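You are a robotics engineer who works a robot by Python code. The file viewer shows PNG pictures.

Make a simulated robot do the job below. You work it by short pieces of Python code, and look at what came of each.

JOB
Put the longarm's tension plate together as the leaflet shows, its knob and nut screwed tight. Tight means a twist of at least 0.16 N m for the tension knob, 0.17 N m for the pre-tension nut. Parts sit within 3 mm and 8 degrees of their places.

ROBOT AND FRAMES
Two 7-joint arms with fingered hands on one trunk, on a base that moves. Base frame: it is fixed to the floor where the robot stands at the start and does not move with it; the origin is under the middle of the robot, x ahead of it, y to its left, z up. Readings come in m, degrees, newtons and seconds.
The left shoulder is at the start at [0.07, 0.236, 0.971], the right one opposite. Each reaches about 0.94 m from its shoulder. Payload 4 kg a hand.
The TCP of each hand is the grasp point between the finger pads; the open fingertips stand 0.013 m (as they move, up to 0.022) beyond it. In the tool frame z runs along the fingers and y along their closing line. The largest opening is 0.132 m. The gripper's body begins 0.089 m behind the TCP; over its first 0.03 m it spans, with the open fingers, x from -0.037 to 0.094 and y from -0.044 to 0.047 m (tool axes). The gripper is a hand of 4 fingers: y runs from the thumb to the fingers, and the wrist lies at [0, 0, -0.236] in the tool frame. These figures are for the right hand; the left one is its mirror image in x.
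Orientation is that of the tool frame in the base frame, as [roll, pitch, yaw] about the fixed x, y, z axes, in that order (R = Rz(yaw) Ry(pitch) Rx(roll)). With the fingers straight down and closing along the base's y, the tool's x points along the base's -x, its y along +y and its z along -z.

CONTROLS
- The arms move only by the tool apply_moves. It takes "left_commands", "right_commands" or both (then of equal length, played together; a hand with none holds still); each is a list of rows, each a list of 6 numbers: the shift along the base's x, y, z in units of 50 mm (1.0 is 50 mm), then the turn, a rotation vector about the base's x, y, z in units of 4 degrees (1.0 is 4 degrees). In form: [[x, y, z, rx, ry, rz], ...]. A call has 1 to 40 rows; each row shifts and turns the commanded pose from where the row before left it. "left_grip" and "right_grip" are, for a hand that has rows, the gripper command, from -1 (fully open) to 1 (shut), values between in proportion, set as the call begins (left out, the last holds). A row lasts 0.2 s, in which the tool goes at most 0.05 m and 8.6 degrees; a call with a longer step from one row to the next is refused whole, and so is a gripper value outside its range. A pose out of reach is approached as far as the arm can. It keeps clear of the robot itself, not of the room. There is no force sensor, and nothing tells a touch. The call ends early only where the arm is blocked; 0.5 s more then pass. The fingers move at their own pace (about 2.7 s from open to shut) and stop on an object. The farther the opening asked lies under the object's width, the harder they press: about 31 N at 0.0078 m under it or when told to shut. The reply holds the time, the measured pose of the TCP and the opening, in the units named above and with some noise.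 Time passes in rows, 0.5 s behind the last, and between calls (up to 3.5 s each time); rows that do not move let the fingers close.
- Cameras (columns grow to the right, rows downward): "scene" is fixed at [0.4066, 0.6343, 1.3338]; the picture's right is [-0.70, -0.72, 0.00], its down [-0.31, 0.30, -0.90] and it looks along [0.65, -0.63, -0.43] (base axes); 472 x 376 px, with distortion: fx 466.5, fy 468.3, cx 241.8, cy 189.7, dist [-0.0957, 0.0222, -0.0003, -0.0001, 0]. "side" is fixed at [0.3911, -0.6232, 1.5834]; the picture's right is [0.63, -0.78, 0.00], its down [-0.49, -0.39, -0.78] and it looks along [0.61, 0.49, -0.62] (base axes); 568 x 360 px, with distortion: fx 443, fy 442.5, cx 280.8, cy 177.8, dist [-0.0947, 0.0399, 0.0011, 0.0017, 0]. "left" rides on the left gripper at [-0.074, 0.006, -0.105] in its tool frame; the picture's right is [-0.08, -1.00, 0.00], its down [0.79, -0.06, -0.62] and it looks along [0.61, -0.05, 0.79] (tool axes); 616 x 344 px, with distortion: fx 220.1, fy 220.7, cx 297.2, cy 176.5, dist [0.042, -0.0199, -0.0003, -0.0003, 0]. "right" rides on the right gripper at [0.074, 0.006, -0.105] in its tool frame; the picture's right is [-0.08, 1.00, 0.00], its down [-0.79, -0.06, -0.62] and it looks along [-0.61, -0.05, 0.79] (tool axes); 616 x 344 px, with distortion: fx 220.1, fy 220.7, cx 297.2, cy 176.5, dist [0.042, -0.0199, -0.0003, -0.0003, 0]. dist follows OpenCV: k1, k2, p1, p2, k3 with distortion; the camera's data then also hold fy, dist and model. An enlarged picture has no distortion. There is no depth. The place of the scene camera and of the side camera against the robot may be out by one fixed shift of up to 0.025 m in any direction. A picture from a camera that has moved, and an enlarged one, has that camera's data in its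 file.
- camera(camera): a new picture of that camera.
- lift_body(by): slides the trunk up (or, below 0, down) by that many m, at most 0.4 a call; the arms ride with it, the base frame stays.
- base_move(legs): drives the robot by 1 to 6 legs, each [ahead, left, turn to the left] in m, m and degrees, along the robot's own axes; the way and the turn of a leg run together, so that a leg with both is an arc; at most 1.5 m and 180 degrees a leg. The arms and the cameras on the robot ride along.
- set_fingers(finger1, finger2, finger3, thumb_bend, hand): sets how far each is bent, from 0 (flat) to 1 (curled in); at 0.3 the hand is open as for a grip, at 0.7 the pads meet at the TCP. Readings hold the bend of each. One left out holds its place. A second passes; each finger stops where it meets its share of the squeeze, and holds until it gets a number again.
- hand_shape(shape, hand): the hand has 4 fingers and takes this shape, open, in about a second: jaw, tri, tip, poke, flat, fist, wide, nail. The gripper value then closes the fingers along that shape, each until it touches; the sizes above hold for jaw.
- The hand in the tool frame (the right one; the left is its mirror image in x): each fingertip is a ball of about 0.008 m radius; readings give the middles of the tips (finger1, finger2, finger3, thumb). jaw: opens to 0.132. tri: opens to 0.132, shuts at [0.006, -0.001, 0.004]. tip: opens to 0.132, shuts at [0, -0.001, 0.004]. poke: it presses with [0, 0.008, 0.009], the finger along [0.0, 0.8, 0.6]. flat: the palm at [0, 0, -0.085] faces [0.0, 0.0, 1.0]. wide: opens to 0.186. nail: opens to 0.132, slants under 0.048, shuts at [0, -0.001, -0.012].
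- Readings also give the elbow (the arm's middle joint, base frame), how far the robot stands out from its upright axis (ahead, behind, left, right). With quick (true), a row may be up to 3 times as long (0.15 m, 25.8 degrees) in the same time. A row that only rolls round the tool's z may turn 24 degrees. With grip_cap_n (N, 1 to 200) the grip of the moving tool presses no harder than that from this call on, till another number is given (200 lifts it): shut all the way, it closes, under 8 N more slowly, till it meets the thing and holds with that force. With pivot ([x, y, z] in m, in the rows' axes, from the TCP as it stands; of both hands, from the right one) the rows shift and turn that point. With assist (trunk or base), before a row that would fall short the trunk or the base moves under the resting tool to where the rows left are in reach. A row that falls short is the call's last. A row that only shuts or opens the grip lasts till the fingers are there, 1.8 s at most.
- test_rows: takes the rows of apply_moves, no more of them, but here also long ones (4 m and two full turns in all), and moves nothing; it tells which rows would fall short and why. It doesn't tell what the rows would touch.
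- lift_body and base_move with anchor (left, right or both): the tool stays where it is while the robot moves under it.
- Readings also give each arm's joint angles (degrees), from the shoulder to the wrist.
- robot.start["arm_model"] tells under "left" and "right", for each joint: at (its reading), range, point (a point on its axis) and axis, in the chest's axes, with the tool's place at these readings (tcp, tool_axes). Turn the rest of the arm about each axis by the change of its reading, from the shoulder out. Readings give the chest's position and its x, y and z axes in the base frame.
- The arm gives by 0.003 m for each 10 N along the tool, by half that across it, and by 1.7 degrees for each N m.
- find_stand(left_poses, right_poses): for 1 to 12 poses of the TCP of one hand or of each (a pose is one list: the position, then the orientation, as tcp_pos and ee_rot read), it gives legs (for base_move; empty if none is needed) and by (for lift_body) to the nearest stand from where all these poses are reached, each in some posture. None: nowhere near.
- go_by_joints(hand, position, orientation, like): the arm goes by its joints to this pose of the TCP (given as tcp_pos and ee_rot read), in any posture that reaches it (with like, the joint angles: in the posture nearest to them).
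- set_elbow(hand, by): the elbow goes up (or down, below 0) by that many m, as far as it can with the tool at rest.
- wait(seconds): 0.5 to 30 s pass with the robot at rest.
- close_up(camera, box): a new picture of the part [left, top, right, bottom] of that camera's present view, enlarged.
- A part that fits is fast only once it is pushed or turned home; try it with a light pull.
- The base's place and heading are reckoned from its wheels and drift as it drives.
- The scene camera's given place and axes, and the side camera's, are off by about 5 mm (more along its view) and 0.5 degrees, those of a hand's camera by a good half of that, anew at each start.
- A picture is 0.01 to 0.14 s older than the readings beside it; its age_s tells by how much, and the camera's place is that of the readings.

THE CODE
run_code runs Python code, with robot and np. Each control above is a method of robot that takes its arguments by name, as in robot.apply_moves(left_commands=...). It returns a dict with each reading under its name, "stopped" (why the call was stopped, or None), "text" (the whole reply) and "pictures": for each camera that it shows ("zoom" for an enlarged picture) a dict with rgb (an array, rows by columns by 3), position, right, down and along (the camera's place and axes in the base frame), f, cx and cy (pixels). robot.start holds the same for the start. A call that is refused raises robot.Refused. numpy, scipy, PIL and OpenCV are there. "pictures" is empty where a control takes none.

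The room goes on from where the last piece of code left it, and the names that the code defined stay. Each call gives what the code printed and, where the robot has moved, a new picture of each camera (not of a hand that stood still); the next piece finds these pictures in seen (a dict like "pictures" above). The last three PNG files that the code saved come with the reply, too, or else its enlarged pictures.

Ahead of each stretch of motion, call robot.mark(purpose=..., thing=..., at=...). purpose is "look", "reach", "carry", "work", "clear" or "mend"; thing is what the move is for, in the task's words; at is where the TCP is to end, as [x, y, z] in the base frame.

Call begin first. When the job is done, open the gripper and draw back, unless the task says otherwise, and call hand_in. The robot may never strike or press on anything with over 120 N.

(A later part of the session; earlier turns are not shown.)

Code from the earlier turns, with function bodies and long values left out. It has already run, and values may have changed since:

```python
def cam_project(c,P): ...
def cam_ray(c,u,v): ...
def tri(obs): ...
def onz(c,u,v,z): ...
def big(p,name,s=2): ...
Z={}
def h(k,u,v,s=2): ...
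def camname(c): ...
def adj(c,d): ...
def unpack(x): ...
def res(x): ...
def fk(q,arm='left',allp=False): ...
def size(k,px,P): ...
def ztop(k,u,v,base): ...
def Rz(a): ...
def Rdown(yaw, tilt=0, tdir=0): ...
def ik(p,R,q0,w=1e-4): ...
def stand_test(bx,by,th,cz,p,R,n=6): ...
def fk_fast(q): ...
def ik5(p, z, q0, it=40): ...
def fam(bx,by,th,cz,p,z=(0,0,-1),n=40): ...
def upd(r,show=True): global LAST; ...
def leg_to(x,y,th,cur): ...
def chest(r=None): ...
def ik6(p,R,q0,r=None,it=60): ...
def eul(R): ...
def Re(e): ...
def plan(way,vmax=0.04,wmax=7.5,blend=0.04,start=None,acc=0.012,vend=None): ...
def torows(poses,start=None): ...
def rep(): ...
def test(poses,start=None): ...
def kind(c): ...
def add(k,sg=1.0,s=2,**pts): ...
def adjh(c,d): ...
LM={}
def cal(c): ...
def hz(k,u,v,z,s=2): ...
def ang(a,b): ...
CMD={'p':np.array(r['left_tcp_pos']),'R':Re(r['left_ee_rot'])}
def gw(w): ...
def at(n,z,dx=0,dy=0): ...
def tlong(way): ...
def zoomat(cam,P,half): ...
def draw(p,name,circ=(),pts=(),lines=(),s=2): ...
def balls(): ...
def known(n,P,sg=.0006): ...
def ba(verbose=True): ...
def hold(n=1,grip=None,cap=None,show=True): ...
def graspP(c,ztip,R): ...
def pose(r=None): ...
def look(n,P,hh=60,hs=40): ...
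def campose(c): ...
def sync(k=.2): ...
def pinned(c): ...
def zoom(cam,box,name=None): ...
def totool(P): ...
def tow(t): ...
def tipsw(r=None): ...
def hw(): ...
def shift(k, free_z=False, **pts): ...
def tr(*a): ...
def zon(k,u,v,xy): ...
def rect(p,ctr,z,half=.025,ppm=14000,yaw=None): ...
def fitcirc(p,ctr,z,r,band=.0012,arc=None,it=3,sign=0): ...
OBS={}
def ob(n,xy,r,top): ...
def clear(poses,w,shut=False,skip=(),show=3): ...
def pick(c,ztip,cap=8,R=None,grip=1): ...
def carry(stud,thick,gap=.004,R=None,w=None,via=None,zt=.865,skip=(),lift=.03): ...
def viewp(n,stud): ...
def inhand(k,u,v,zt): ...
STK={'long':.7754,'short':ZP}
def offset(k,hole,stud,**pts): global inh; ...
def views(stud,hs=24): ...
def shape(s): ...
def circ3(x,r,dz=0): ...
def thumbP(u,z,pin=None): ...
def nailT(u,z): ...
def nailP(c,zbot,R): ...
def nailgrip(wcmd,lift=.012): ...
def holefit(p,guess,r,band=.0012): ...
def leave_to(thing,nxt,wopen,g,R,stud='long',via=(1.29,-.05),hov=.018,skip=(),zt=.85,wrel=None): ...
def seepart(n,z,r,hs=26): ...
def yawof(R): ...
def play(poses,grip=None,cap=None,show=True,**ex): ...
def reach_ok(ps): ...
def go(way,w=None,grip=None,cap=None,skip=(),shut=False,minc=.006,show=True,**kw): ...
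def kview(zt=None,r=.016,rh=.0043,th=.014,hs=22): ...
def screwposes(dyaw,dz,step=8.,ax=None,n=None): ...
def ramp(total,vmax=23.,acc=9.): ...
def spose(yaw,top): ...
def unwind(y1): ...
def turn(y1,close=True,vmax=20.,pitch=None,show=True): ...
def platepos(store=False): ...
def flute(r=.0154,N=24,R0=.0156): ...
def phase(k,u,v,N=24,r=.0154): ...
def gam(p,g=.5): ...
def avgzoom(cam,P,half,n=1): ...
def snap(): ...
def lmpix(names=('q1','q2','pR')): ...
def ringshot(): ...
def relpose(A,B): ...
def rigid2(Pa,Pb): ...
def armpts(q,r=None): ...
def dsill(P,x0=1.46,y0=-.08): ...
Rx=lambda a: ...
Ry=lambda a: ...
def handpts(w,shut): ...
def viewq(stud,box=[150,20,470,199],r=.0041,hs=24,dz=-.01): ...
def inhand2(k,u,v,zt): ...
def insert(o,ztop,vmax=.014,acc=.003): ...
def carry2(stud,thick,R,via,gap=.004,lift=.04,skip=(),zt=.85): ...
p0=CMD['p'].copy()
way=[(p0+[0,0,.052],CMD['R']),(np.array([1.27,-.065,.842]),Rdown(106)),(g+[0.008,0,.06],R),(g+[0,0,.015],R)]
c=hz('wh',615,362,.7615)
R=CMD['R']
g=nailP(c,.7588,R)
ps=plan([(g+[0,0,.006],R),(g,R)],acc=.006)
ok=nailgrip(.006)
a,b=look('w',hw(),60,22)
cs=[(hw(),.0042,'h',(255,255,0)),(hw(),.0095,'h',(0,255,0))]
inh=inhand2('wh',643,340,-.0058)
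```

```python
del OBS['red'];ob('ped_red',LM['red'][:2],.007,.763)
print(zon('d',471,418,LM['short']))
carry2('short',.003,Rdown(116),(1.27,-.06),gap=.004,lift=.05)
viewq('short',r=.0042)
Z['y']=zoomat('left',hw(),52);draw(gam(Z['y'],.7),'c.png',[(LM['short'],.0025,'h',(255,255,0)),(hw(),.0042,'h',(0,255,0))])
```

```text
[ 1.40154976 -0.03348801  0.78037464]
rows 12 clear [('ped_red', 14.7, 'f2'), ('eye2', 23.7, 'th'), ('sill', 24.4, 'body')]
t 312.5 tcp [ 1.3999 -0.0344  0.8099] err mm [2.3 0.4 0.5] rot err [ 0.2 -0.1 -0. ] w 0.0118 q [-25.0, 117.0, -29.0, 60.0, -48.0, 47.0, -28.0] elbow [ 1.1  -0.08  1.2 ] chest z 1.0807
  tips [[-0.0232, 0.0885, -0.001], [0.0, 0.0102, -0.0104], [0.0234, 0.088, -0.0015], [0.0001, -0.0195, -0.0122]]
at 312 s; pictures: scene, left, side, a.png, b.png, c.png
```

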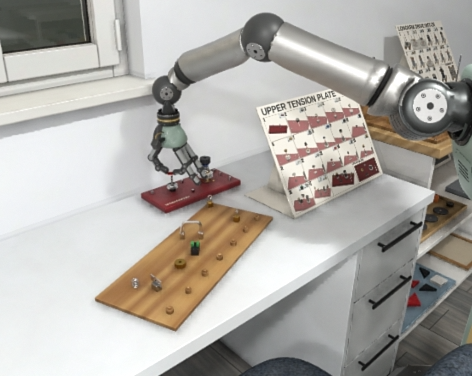

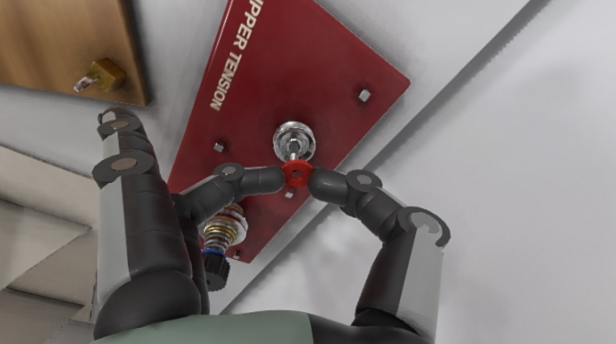

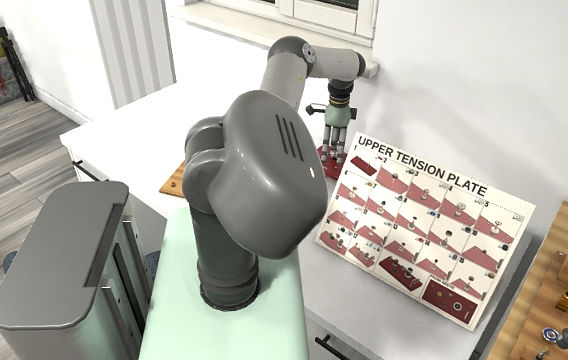

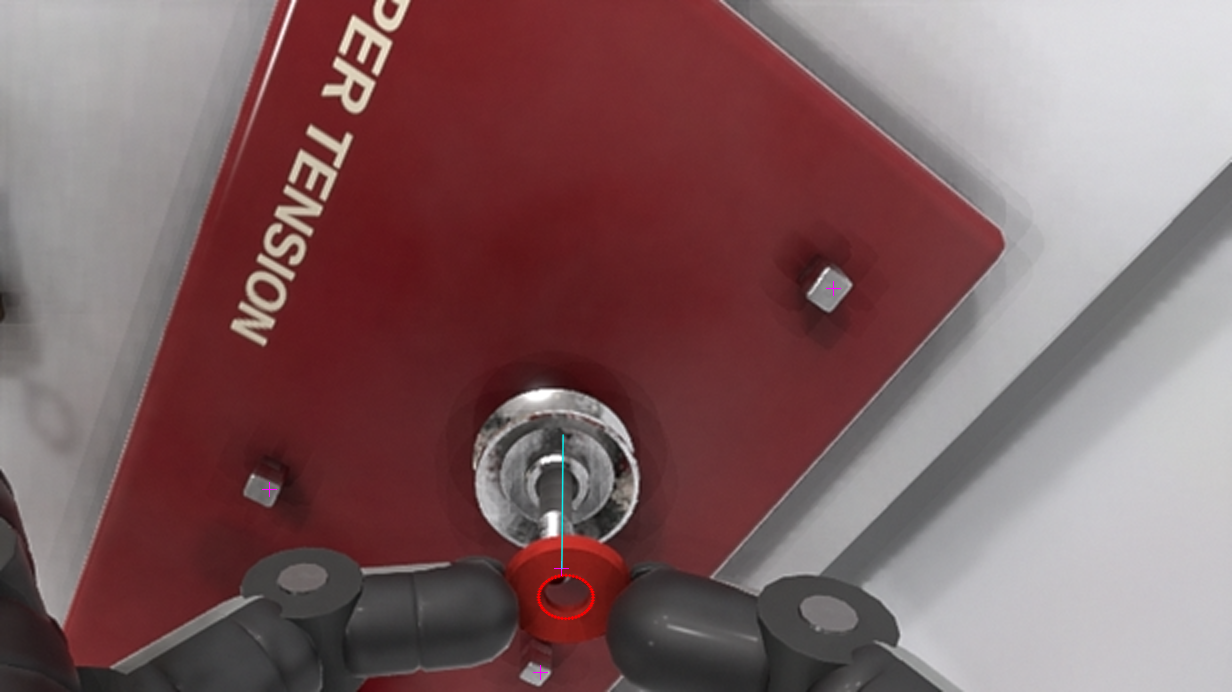

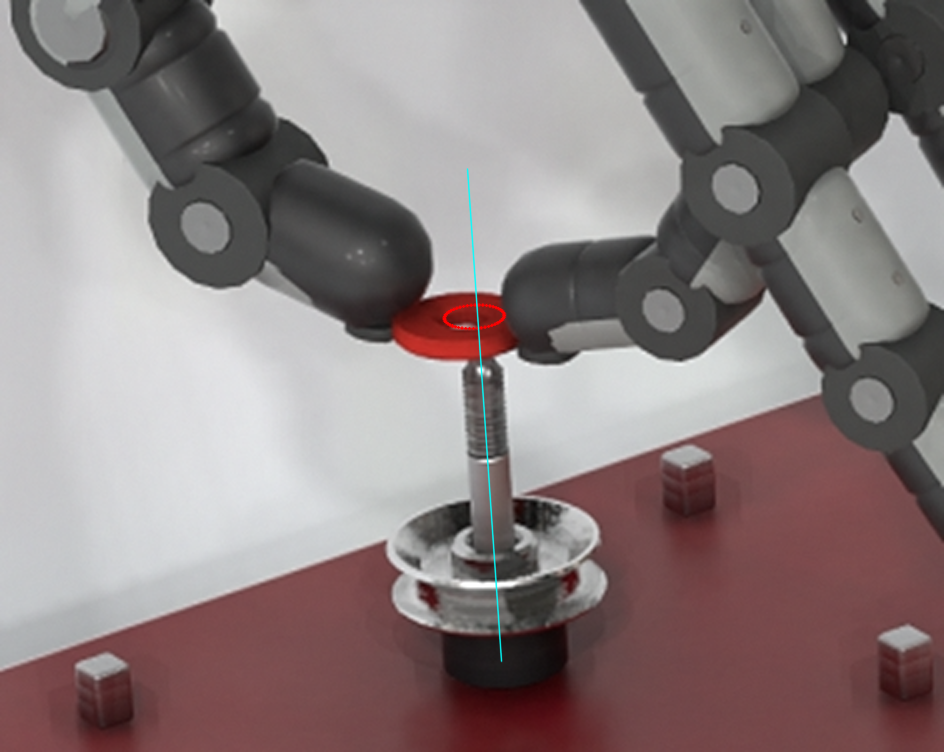

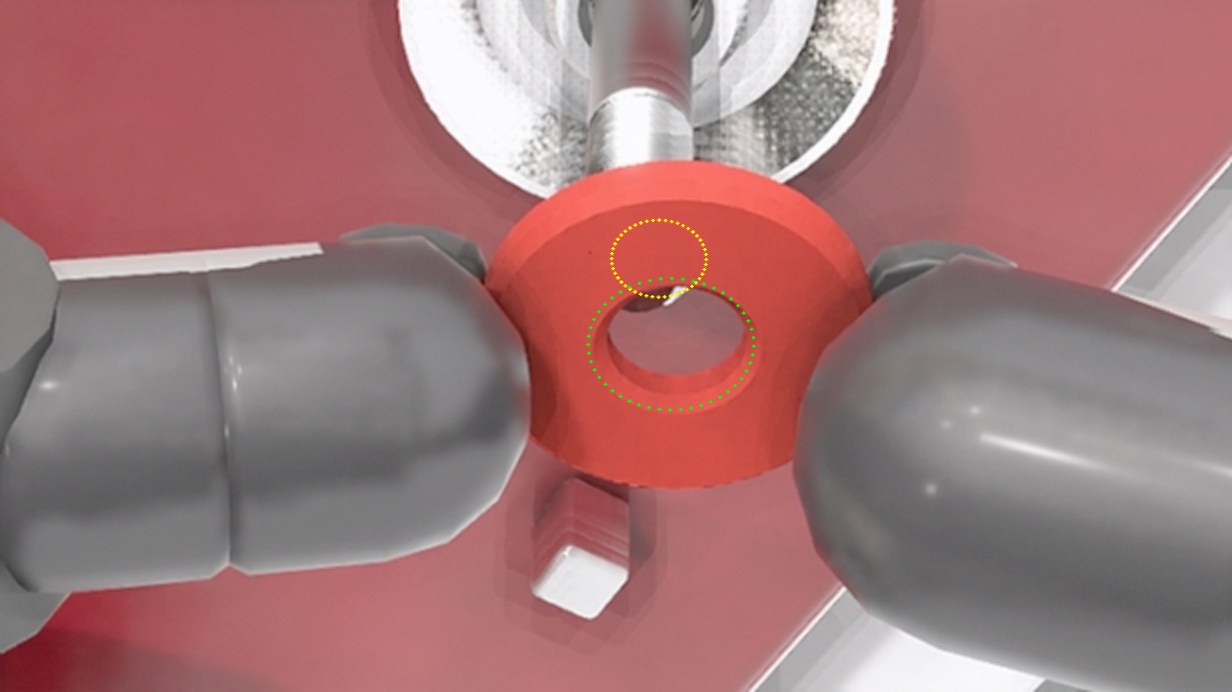

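```python
STK['short']=.7805
insert(np.array([.00125,.00105]),.7850);views('short')
for yaw in range(40,220,15):
    R=Rdown(yaw);g=nailP(LM['spring'],.7545,R)
    print(yaw,clear([(g,R)],.025,False,('spring',),2),clear([(g,R)],.006,True,('spring',),2))
Z['d']=zoomat('scene',at('spring',.758),14);draw(Z['d'],'c.png',[(at('spring',.7505),.0067,'h',(255,0,0)),(at('spring',.766),.0067,'h',(0,255,0))])
```

```text
t 314.1 tcp [ 1.3972 -0.0369  0.7778] err mm [ 0.2 -1.2 -1.4] rot err [ 0.1 -0.2  0. ] w 0.0115 q [-26.0, 115.0, -27.0, 61.0, -47.0, 44.0, -26.0] elbow [ 1.1  -0.08  1.19] chest z 1.0808
  tips [[-0.0232, 0.0885, -0.001], [0.0, 0.0102, -0.0104], [0.0234, 0.088, -0.0015], [0.0005, -0.0197, -0.0118]]
40 [('guide4', 22.5, 'th'), ('guide3', 27.3, 'th')] [('guide4', 19.5, 'th'), ('guide3', 23.7, 'th')]
55 [('guide3', 23.8, 'f2'), ('guide4', 26.0, 'f2')] [('guide3', 22.1, 'f2'), ('guide4', 22.2, 'f2')]
70 [('ped_white1', 3.3, 'idle'), ('guide3', 18.4, 'f2')] [('guide0', 14.7, 'idle'), ('guide1', 15.2, 'idle')]
85 [('ped_white1', 0.4, 'idle'), ('guide1', 11.7, 'f2')] [('guide0', -0.4, 'idle'), ('guide1', 3.5, 'idle')]
100 [('ped_white1', -2.6, 'idle'), ('guide1', -1.5, 'f2')] [('guide0', -5.1, 'idle'), ('guide1', -2.6, 'idle')]
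115 [('guide2', -10.0, 'f2'), ('guide1', -10.0, 'f2')] [('guide2', -8.7, 'f2'), ('guide1', -7.9, 'f2')]
130 [('guide2', -10.0, 'f2'), ('guide3', -10.0, 'f2')] [('guide3', -10.0, 'f2'), ('guide2', -8.9, 'f2')]
145 [('guide4', -8.7, 'f2'), ('guide3', -6.9, 'f2')] [('guide4', -9.0, 'f2'), ('guide3', -8.7, 'f2')]
160 [('nut', -8.5, 'idle'), ('guide4', -1.7, 'f2')] [('guide4', -2.6, 'f2'), ('guide3', 1.3, 'f2')]
175 [('nut', 1.4, 'idle'), ('guide4', 5.7, 'f2')] [('guide4', 5.5, 'f2'), ('guide3', 10.4, 'f2')]
190 [('nut', -8.5, 'idle'), ('guide4', 12.6, 'f2')] [('nut', 2.6, 'idle'), ('guide4', 12.2, 'f2')]
205 [('nut', 9.8, 'idle'), ('guide4', 18.0, 'f2')] [('nut', 12.2, 'idle'), ('guide4', 17.3, 'f2')]
at 314 s; pictures: scene, left, side, a.png, b.png, c.png
```

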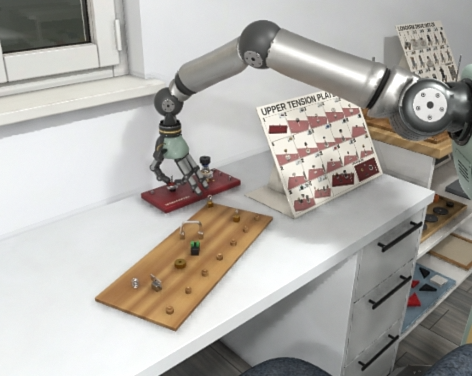

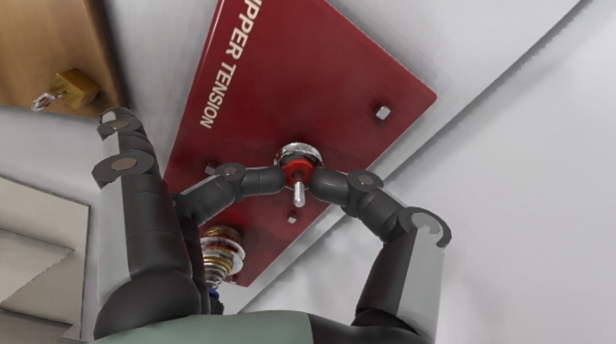

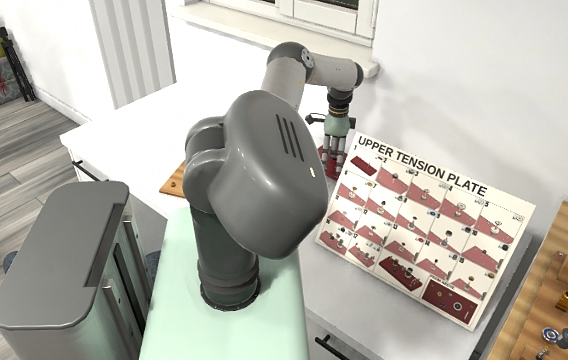

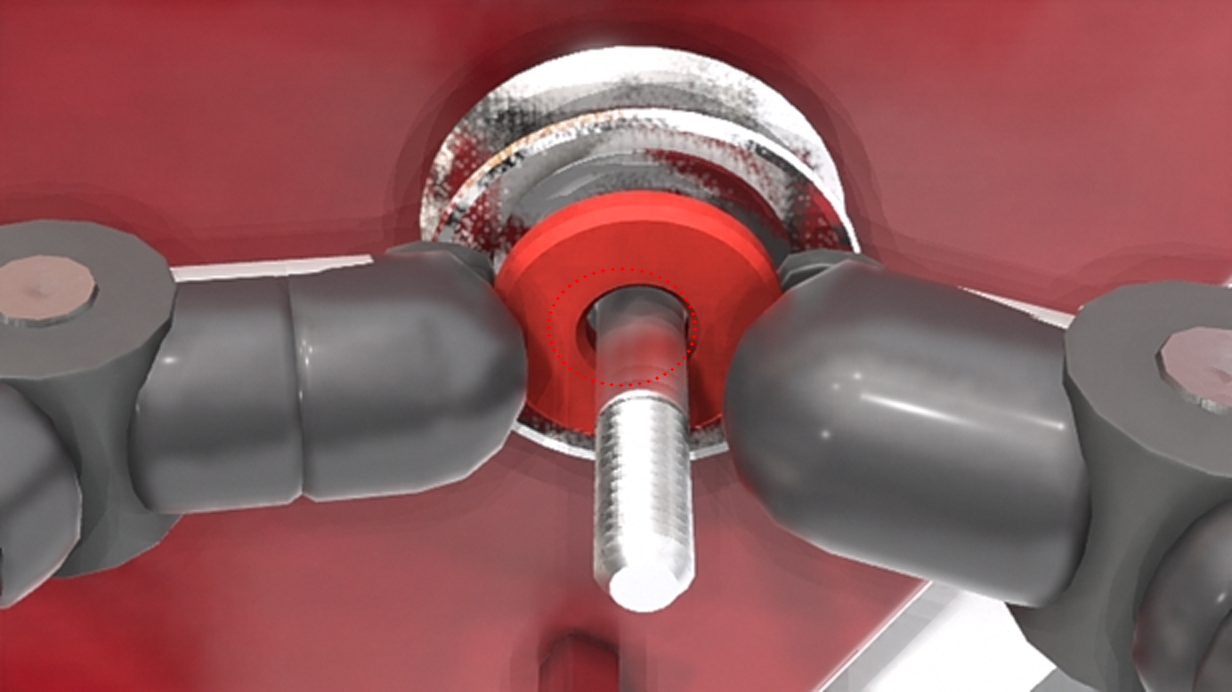

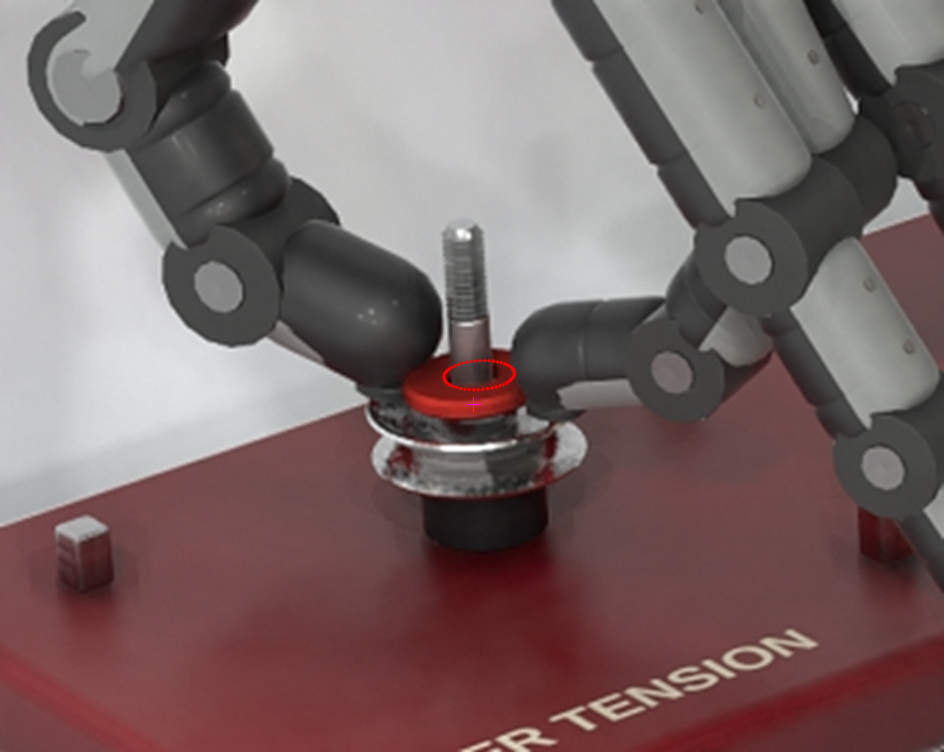

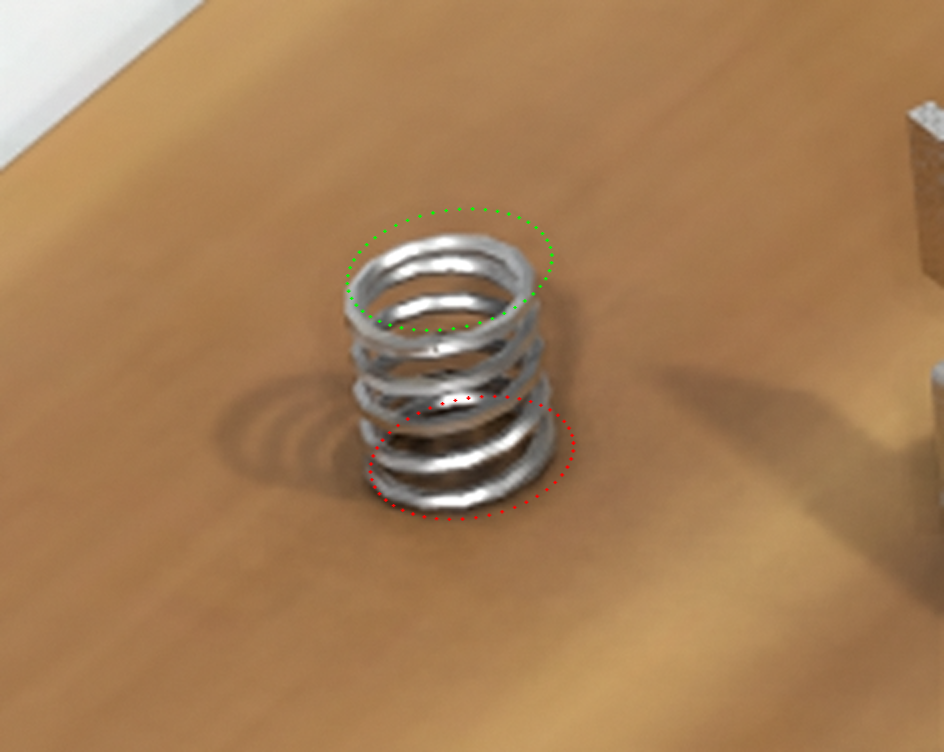

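```python
STK['short']=.7834;ob('Sstack',LM['short'][:2],.0155,.7835)
LM['spring']=np.array([1.1115,.2715,.7645])
R=Rdown(56);g=nailP(LM['spring'],.7533,R)
robot.mark(purpose='clear',thing='red washer',at=(CMD['p']+[0,0,.05]).tolist())
hold(1,grip=gw(.028),show=False);p0=CMD['p'].copy()
robot.mark(purpose='reach',thing='small spring',at=g.tolist())
way=[(p0+[0,0,.05],Rdown(114)),(np.array([1.27,.11,.845]),Rdown(88)),(g+[0.006,-.005,.06],R),(g+[0,0,.019],R)]
go(way,w=.028,skip=('spring','short','Sstack'),blend=.035,vmax=.042);sync(.3)
a,b=look('w',at('spring',.76),60,20);cs=[(at('spring',.764),.0057,'h',(255,0,0)),(at('spring',.751),.0057,'h',(0,255,0))];draw(a,'a.png',cs+balls());draw(b,'b.png',cs+balls())
Z['d']=zoomat('scene',at('short',.785),16);draw(Z['d'],'c.png')
```

```text
rows 16 clear [('eye1', 13.5, 'idle'), ('pF', 23.9, 'f2'), ('guide3', 24.9, 'f2')]
t 320.3 tcp [1.1101 0.271  0.7672] err mm [-0.2 -1.3 -0.6] rot err [ 0.3  0.1 -0.2] w 0.029 q [30.0, 128.0, -118.0, 78.0, -10.0, 44.0, -100.0] elbow [0.95 0.05 1.24] chest z 1.0805
  tips [[-0.0232, 0.1013, -0.0113], [0.0002, 0.0218, -0.0107], [0.0231, 0.1008, -0.0111], [-0.0001, -0.0241, -0.0128]]
at 320 s; pictures: scene, left, side, a.png, b.png, c.png
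```

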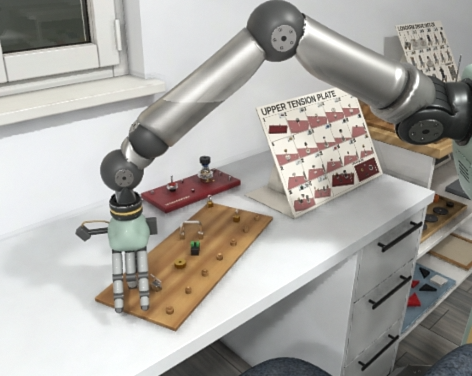

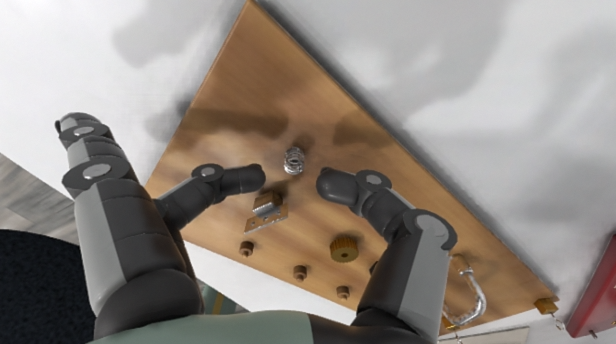

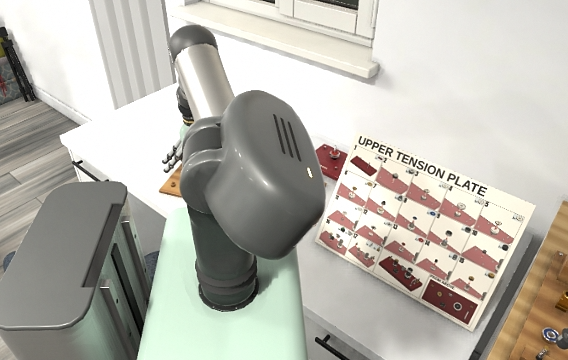

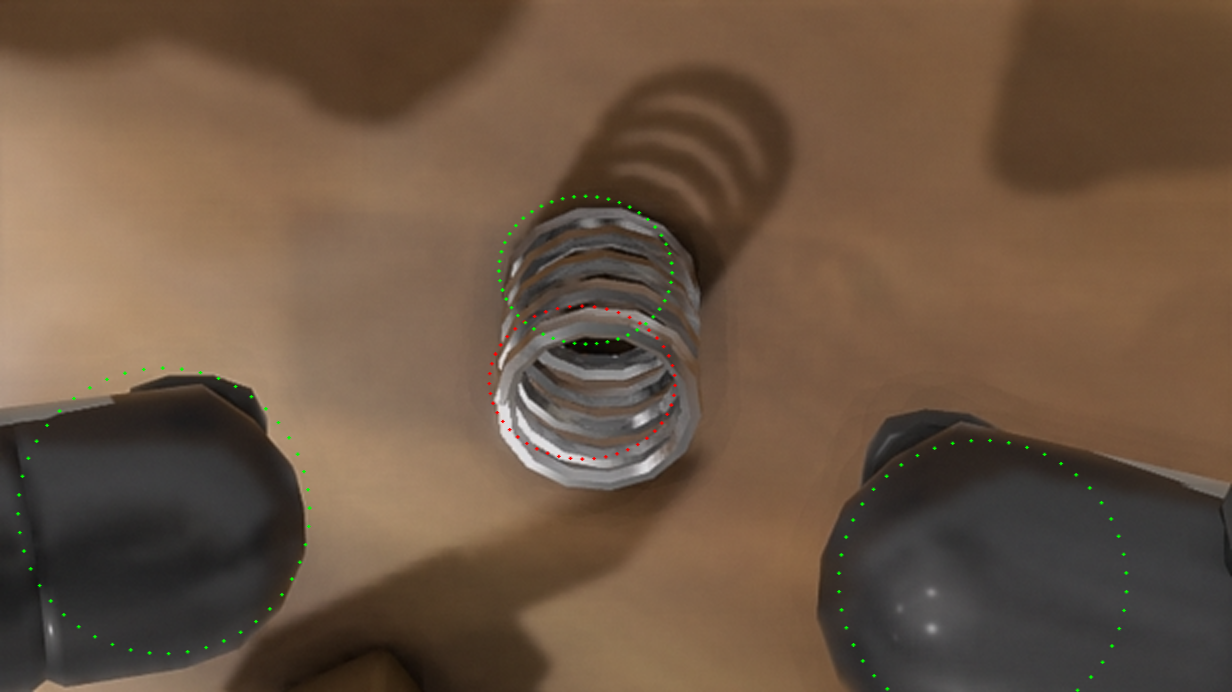

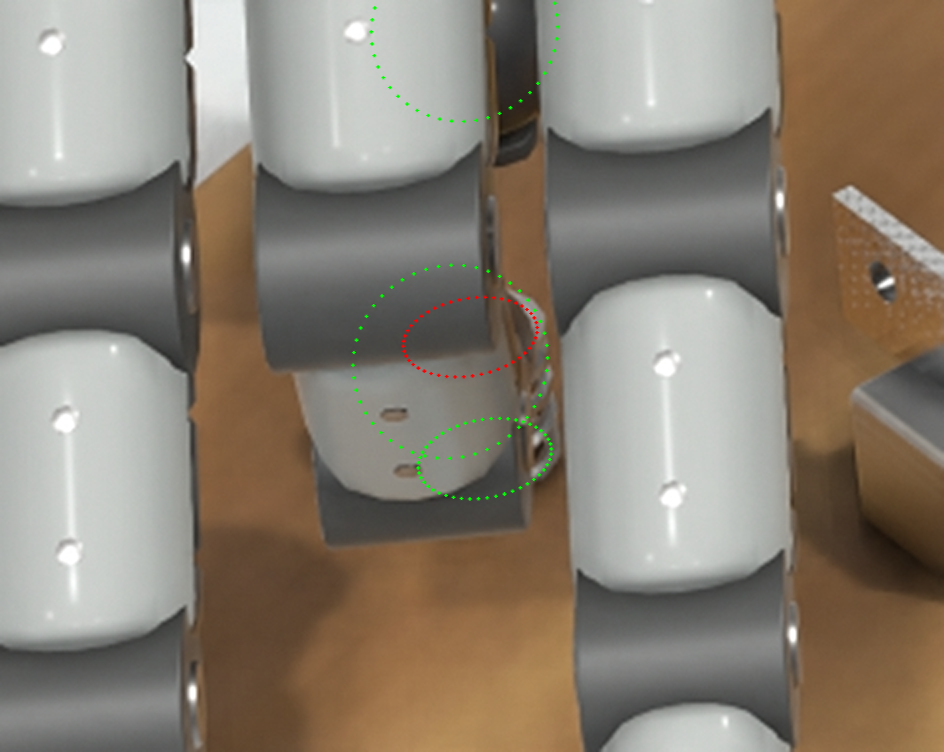

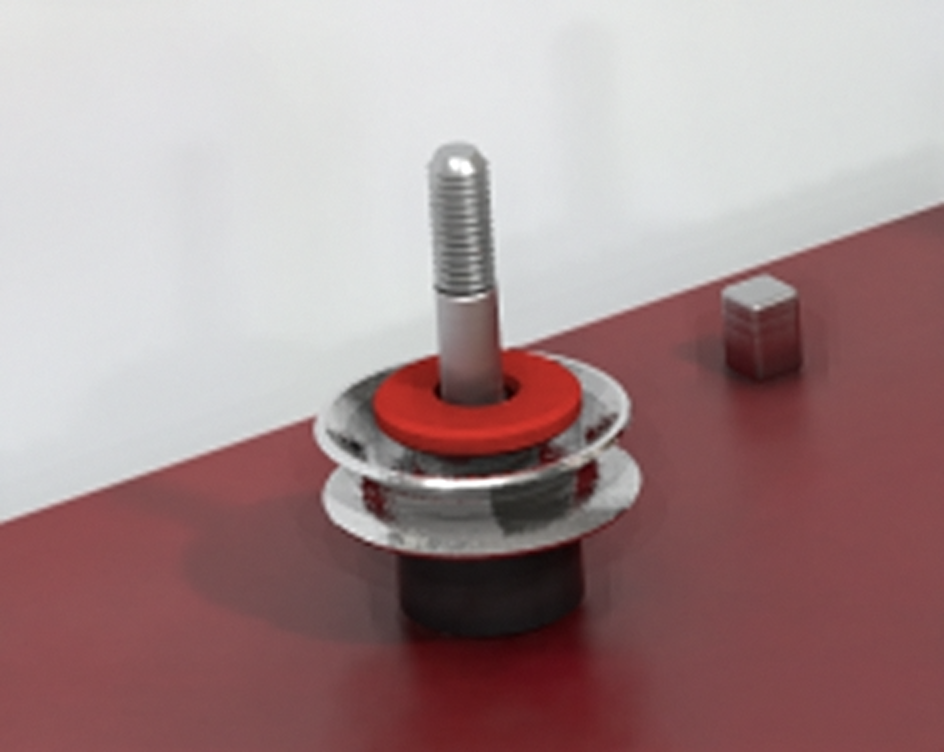

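```python
c=hz('wh',598,399,.7632);print(c);LM['spring']=c.copy();R=CMD['R'];g=nailP(c,.7533,R)
ps=plan([(g+[0,0,.006],R),(g,R)],acc=.006);print(clear(ps,.028,False,('spring',)));assert reach_ok(ps);play(ps)
robot.mark(purpose='carry',thing='small spring',at=[1.4014,-.0337,.783])
ok=nailgrip(.004);print(ok);rep()
inh=np.array([.0005,-.002,-.0142])
a,b=look('w',hw(),55,22);cs=[(hw(),.0057,'h',(255,0,0)),(hw()-[0,0,.012],.0057,'h',(0,255,0))];draw(a,'a.png',cs);draw(b,'b.png',cs)
```

```text
[1.11152412 0.2695541  0.7632    ]
[('guide3', 23.0, 'f2'), ('guide4', 25.4, 'f2'), ('ped_white1', 25.6, 'idle')]
t 321.5 tcp [1.1113 0.2703 0.7472] err mm [ 1.  -0.1 -1.6] rot err [0.2 0.  0. ] w 0.029 q [32.0, 126.0, -119.0, 77.0, -10.0, 42.0, -99.0] elbow [0.96 0.05 1.23] chest z 1.0804
  tips [[-0.0232, 0.1013, -0.0113], [0.0002, 0.0218, -0.0107], [0.0231, 0.1008, -0.0111], [-0.0001, -0.0241, -0.0128]]
t 324.2 tcp [1.1111 0.2699 0.7474] err mm [ 0.8 -0.5 -1.4] rot err [0.1 0.  0. ] w 0.0045 q [32.0, 126.0, -120.0, 77.0, -10.0, 42.0, -99.0] elbow [0.96 0.05 1.23] chest z 1.0804
  tips [[-0.0229, 0.0999, -0.0113], [-0.0002, 0.0103, -0.0117], [0.0231, 0.1008, -0.0111], [-0.0001, -0.0122, -0.0122]]
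widths 0.0045 0.0046
False
t 325.4 tcp [1.1099 0.2702 0.7603] err mm [-0.4 -0.2 -0.5] rot err [ 0.1  0.  -0.1] w 0.0046 q [31.0, 127.0, -118.0, 78.0, -10.0, 43.0, -99.0] elbow [0.95 0.05 1.23] chest z 1.0804
  tips [[-0.0231, 0.1017, -0.012], [-0.0002, 0.0103, -0.0117], [0.0231, 0.1008, -0.0111], [-0.0001, -0.0122, -0.0122]]
at 325 s; pictures: scene, left, side, a.png, b.png
```

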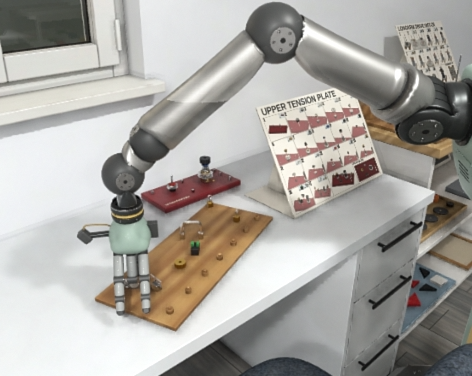

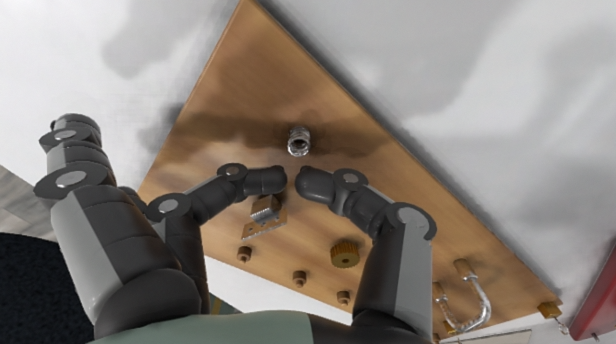

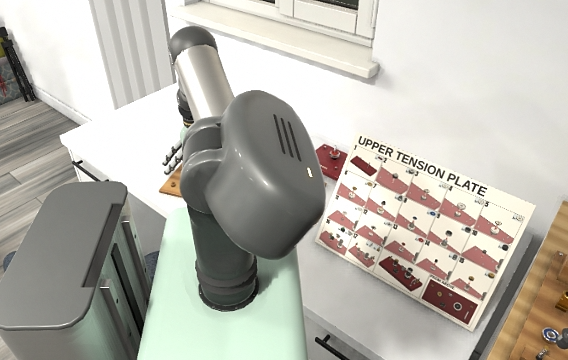

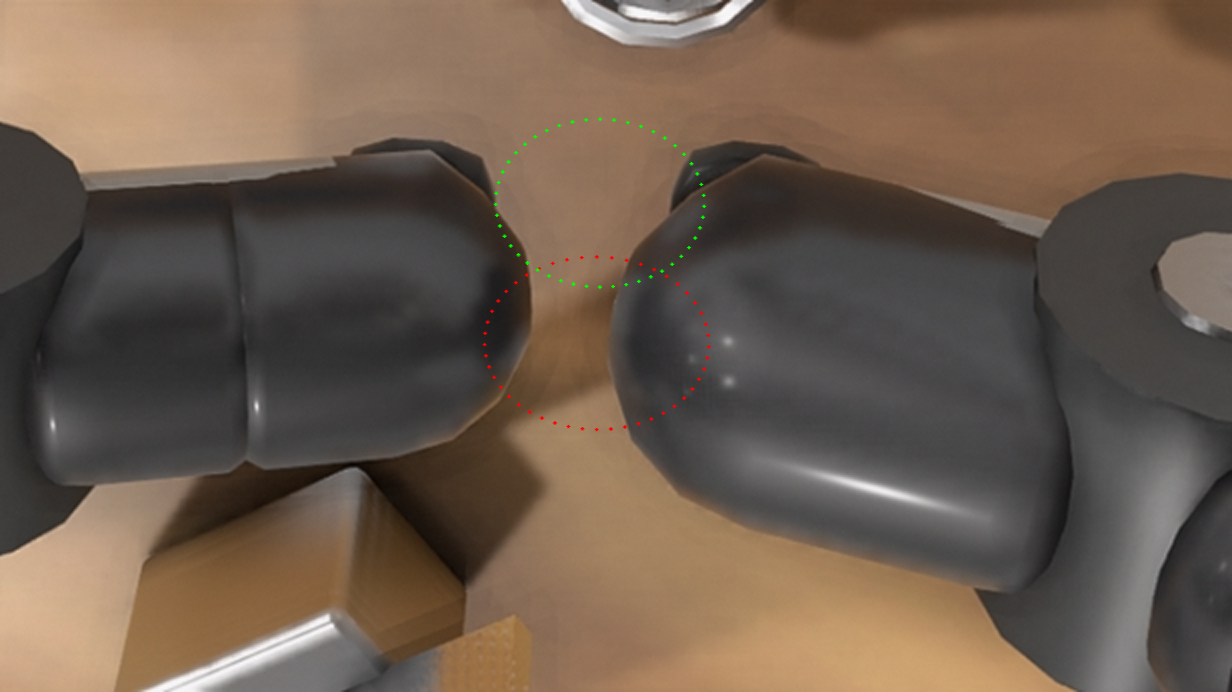

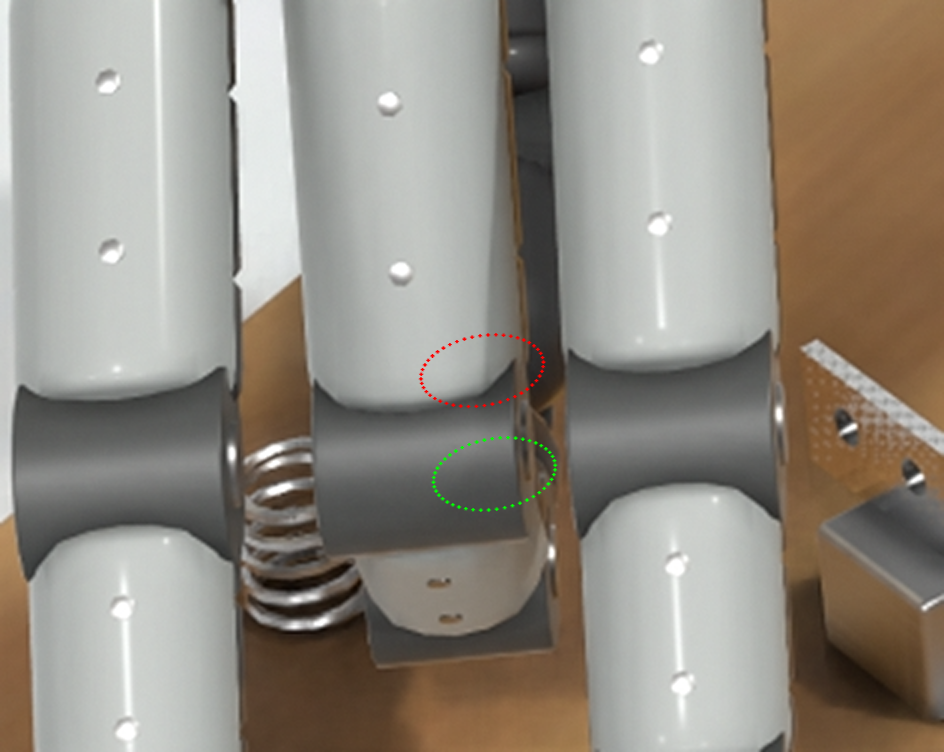

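```python
Z['wh']=zoom('left',[245,110,355,172]);draw(Z['wh'],'a.png',balls())
Z['ws']=zoomat('scene',at('spring',.758,.01,.015),20);draw(Z['ws'],'b.png')
```

```text
at 325 s; pictures: a.png, b.png
```

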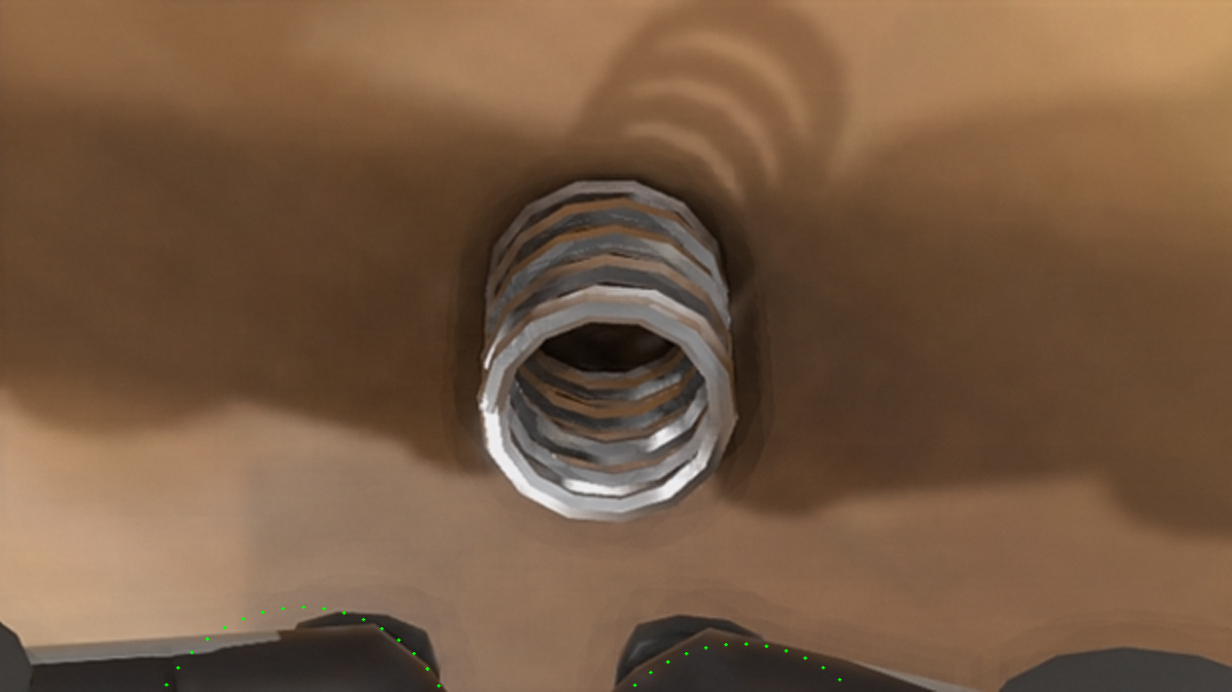

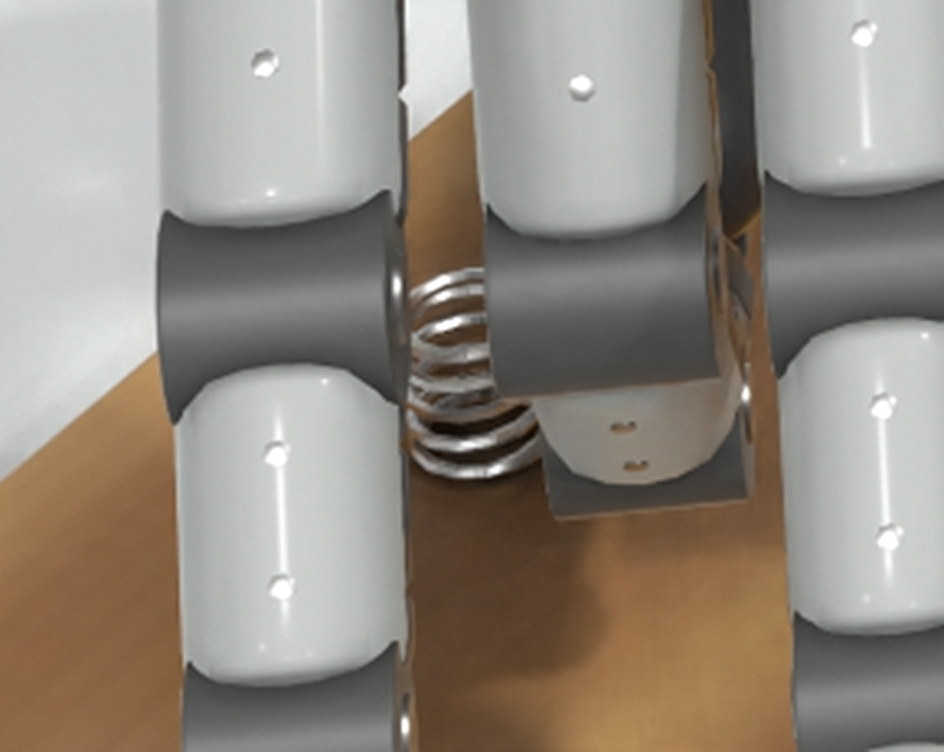

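```python
c=hz('wh',608,404,.7645);print(c);R=CMD['R'];g=np.array([c[0],c[1],.7588])-R@np.array([0,-.0012,0])
robot.mark(purpose='mend',thing='small spring',at=g.tolist())
hold(1,grip=gw(.022),show=False)
ps=plan([(g+[0,0,.001],R),(g,R)],acc=.006);print(clear(ps,.024,False,('spring',)));play(ps)
a,b=look('w',np.array([c[0],c[1],.762]),52,20);cs=[(np.array([c[0],c[1],.7645]),.0058,'h',(255,0,0))];draw(a,'a.png',cs+balls());draw(b,'b.png',cs+balls())
```

```text
[1.12348714 0.28299728 0.7645    ]
[('guide3', 25.1, 'f2'), ('guide4', 26.7, 'f2'), ('guide2', 29.1, 'f2')]
t 327.5 tcp [1.1227 0.2851 0.7582] err mm [ 0.2  1.4 -0.6] rot err [ 0.   0.1 -0.1] w 0.0213 q [32.0, 124.0, -120.0, 72.0, -9.0, 46.0, -99.0] elbow [0.96 0.05 1.22] chest z 1.0804
  tips [[-0.0231, 0.1017, -0.012], [0.0002, 0.0191, -0.0113], [0.0231, 0.1008, -0.0111], [0.0006, -0.0194, -0.0113]]
at 328 s; pictures: scene, left, side, a.png, b.png
```

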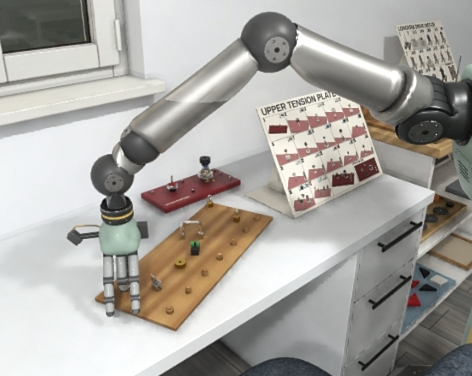

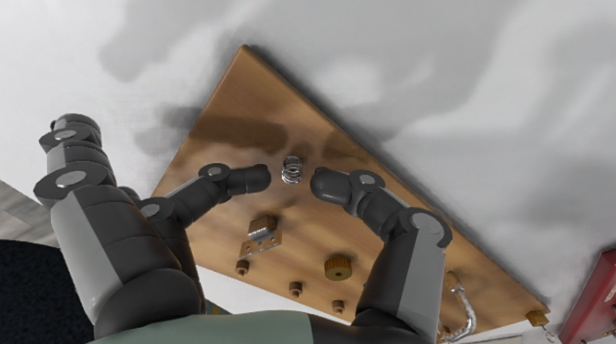

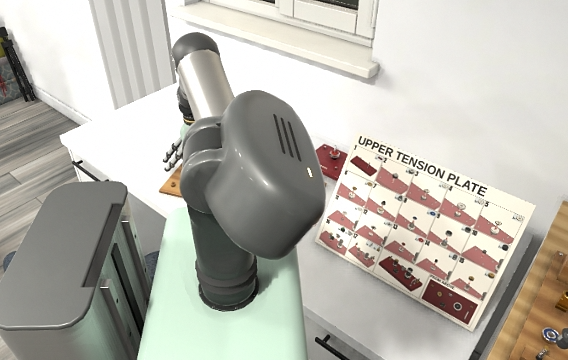

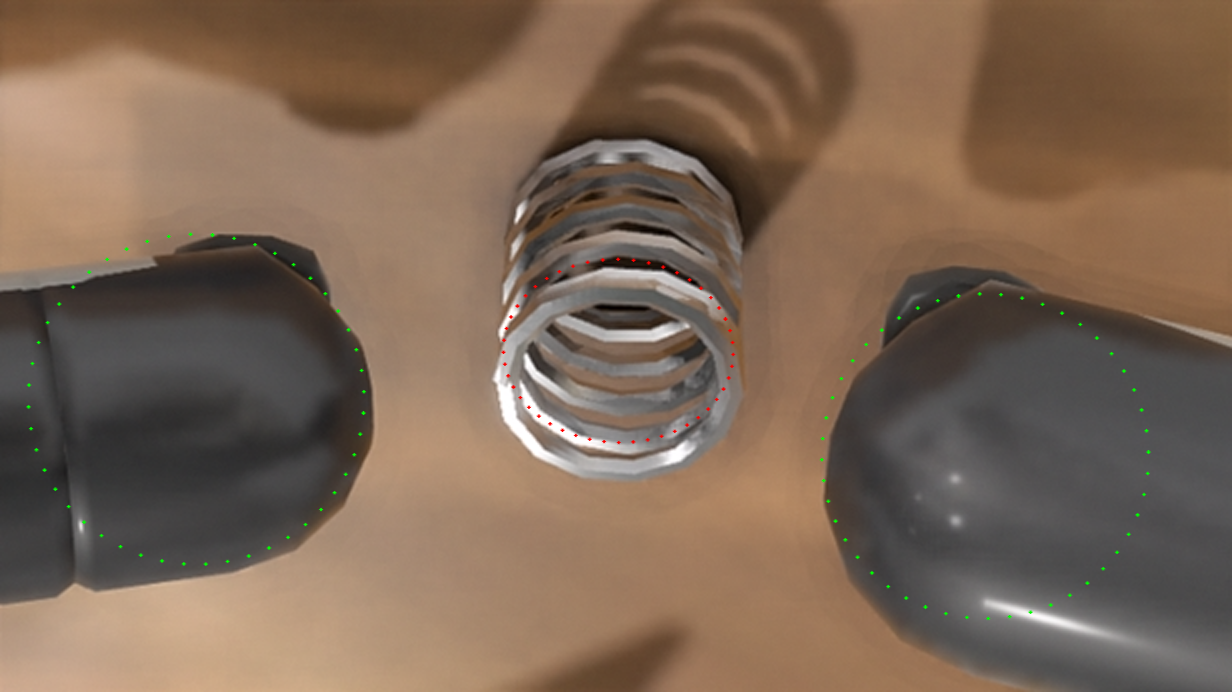

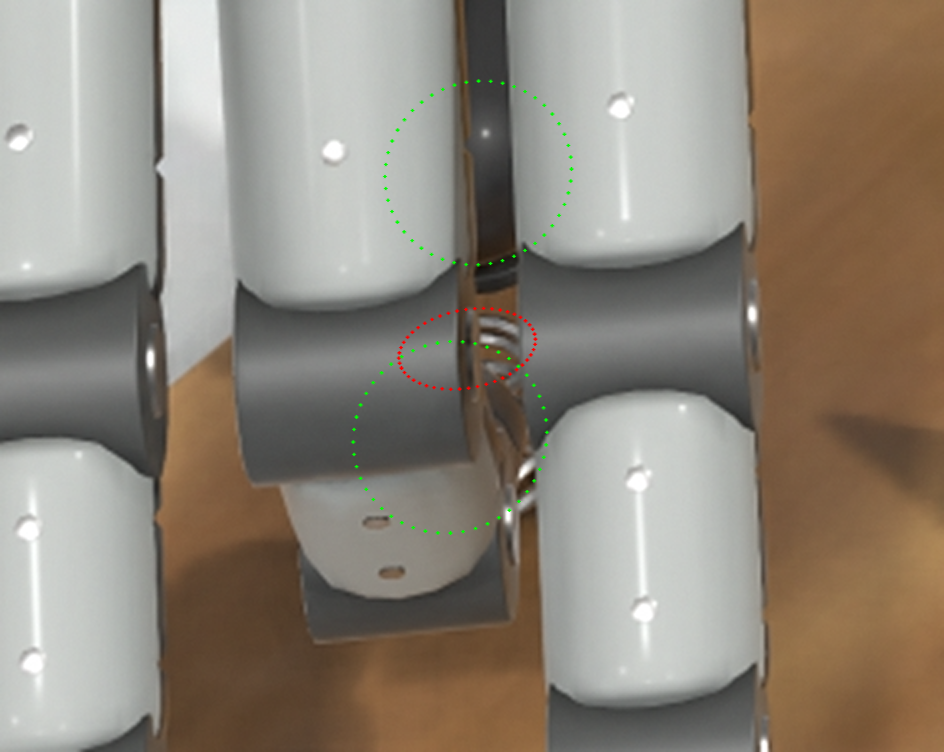

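```python
print(inhand2('wh',619,376,-.0060))
play([(CMD['p']+CMD['R']@np.array([.0008,0,0]),CMD['R'])])
inh=np.array([.0006,-.0012,-.006])
a,b=look('w',hw(),52,20);cs=[(hw(),.0058,'h',(255,0,0))];draw(a,'a.png',cs+balls())
```

```text
[ 0.0012333  -0.00133955 -0.006     ]
t 328.2 tcp [1.1234 0.2833 0.7572] err mm [ 1.4  0.3 -1.6] rot err [ 0.1  0.  -0.1] w 0.0213 q [32.0, 124.0, -120.0, 72.0, -9.0, 46.0, -99.0] elbow [0.96 0.05 1.22] chest z 1.0804
  tips [[-0.0231, 0.1017, -0.012], [0.0002, 0.0191, -0.0113], [0.0231, 0.1008, -0.0111], [0.0006, -0.0194, -0.0113]]
at 328 s; pictures: scene, side, a.png
```

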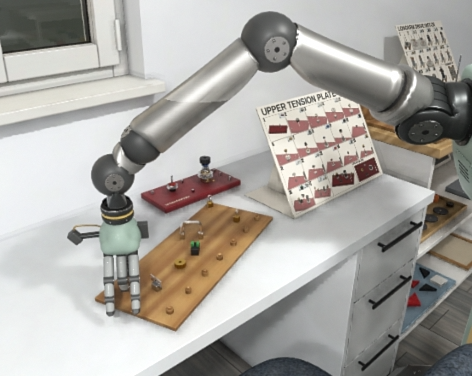

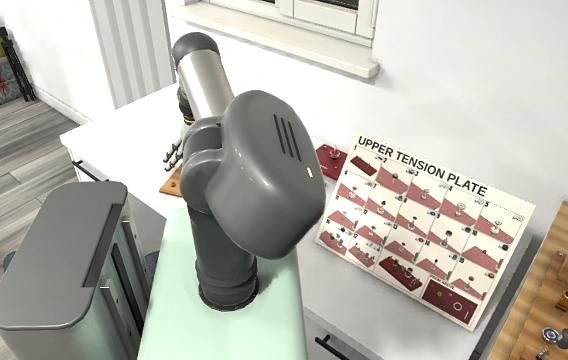

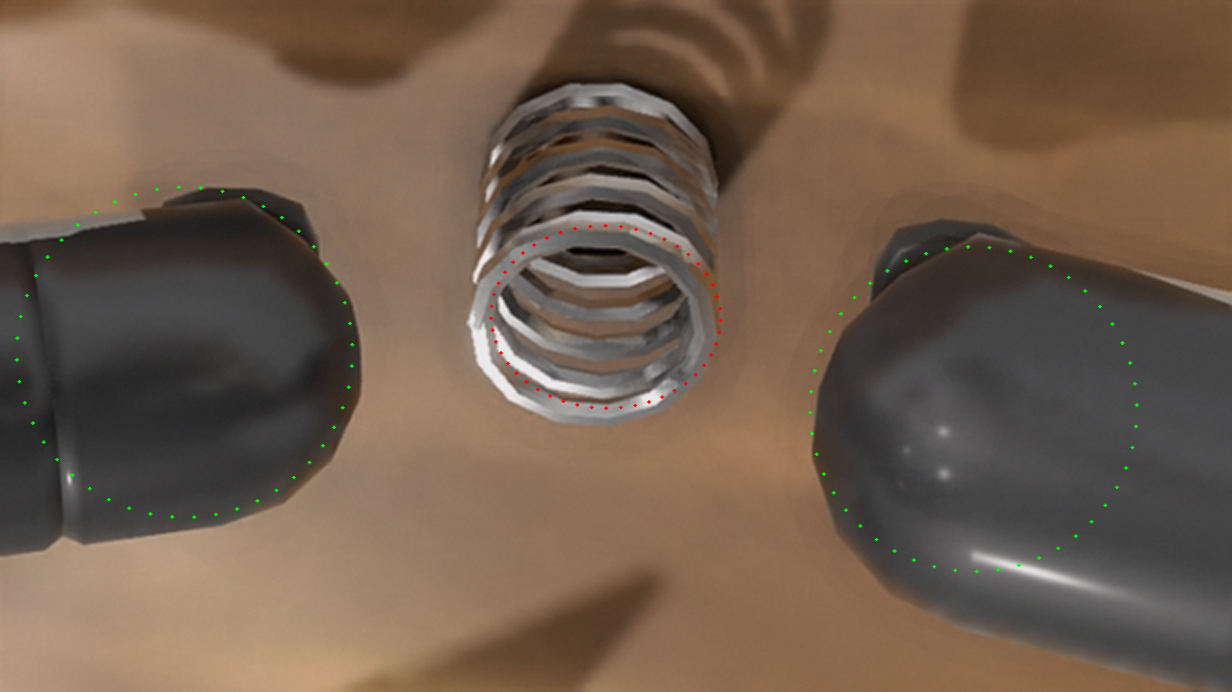

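```python
hold(4,grip=gw(.001),cap=3)
a,b=look('w',hw(),52,20);cs=[(hw(),.0058,'h',(255,0,0))];draw(a,'a.png',cs+balls())
```

```text
t 330.0 tcp [1.1232 0.2833 0.7571] err mm [ 1.2  0.3 -1.7] rot err [ 0.1  0.  -0.1] w 0.0072 q [32.0, 124.0, -120.0, 72.0, -9.0, 46.0, -99.0] elbow [0.96 0.05 1.22] chest z 1.0804
  tips [[-0.0229, 0.0943, -0.0052], [-0.0004, 0.0098, -0.0113], [0.0235, 0.0942, -0.0062], [-0.0002, -0.0148, -0.0139]]
at 330 s; pictures: scene, left, side, a.png
```

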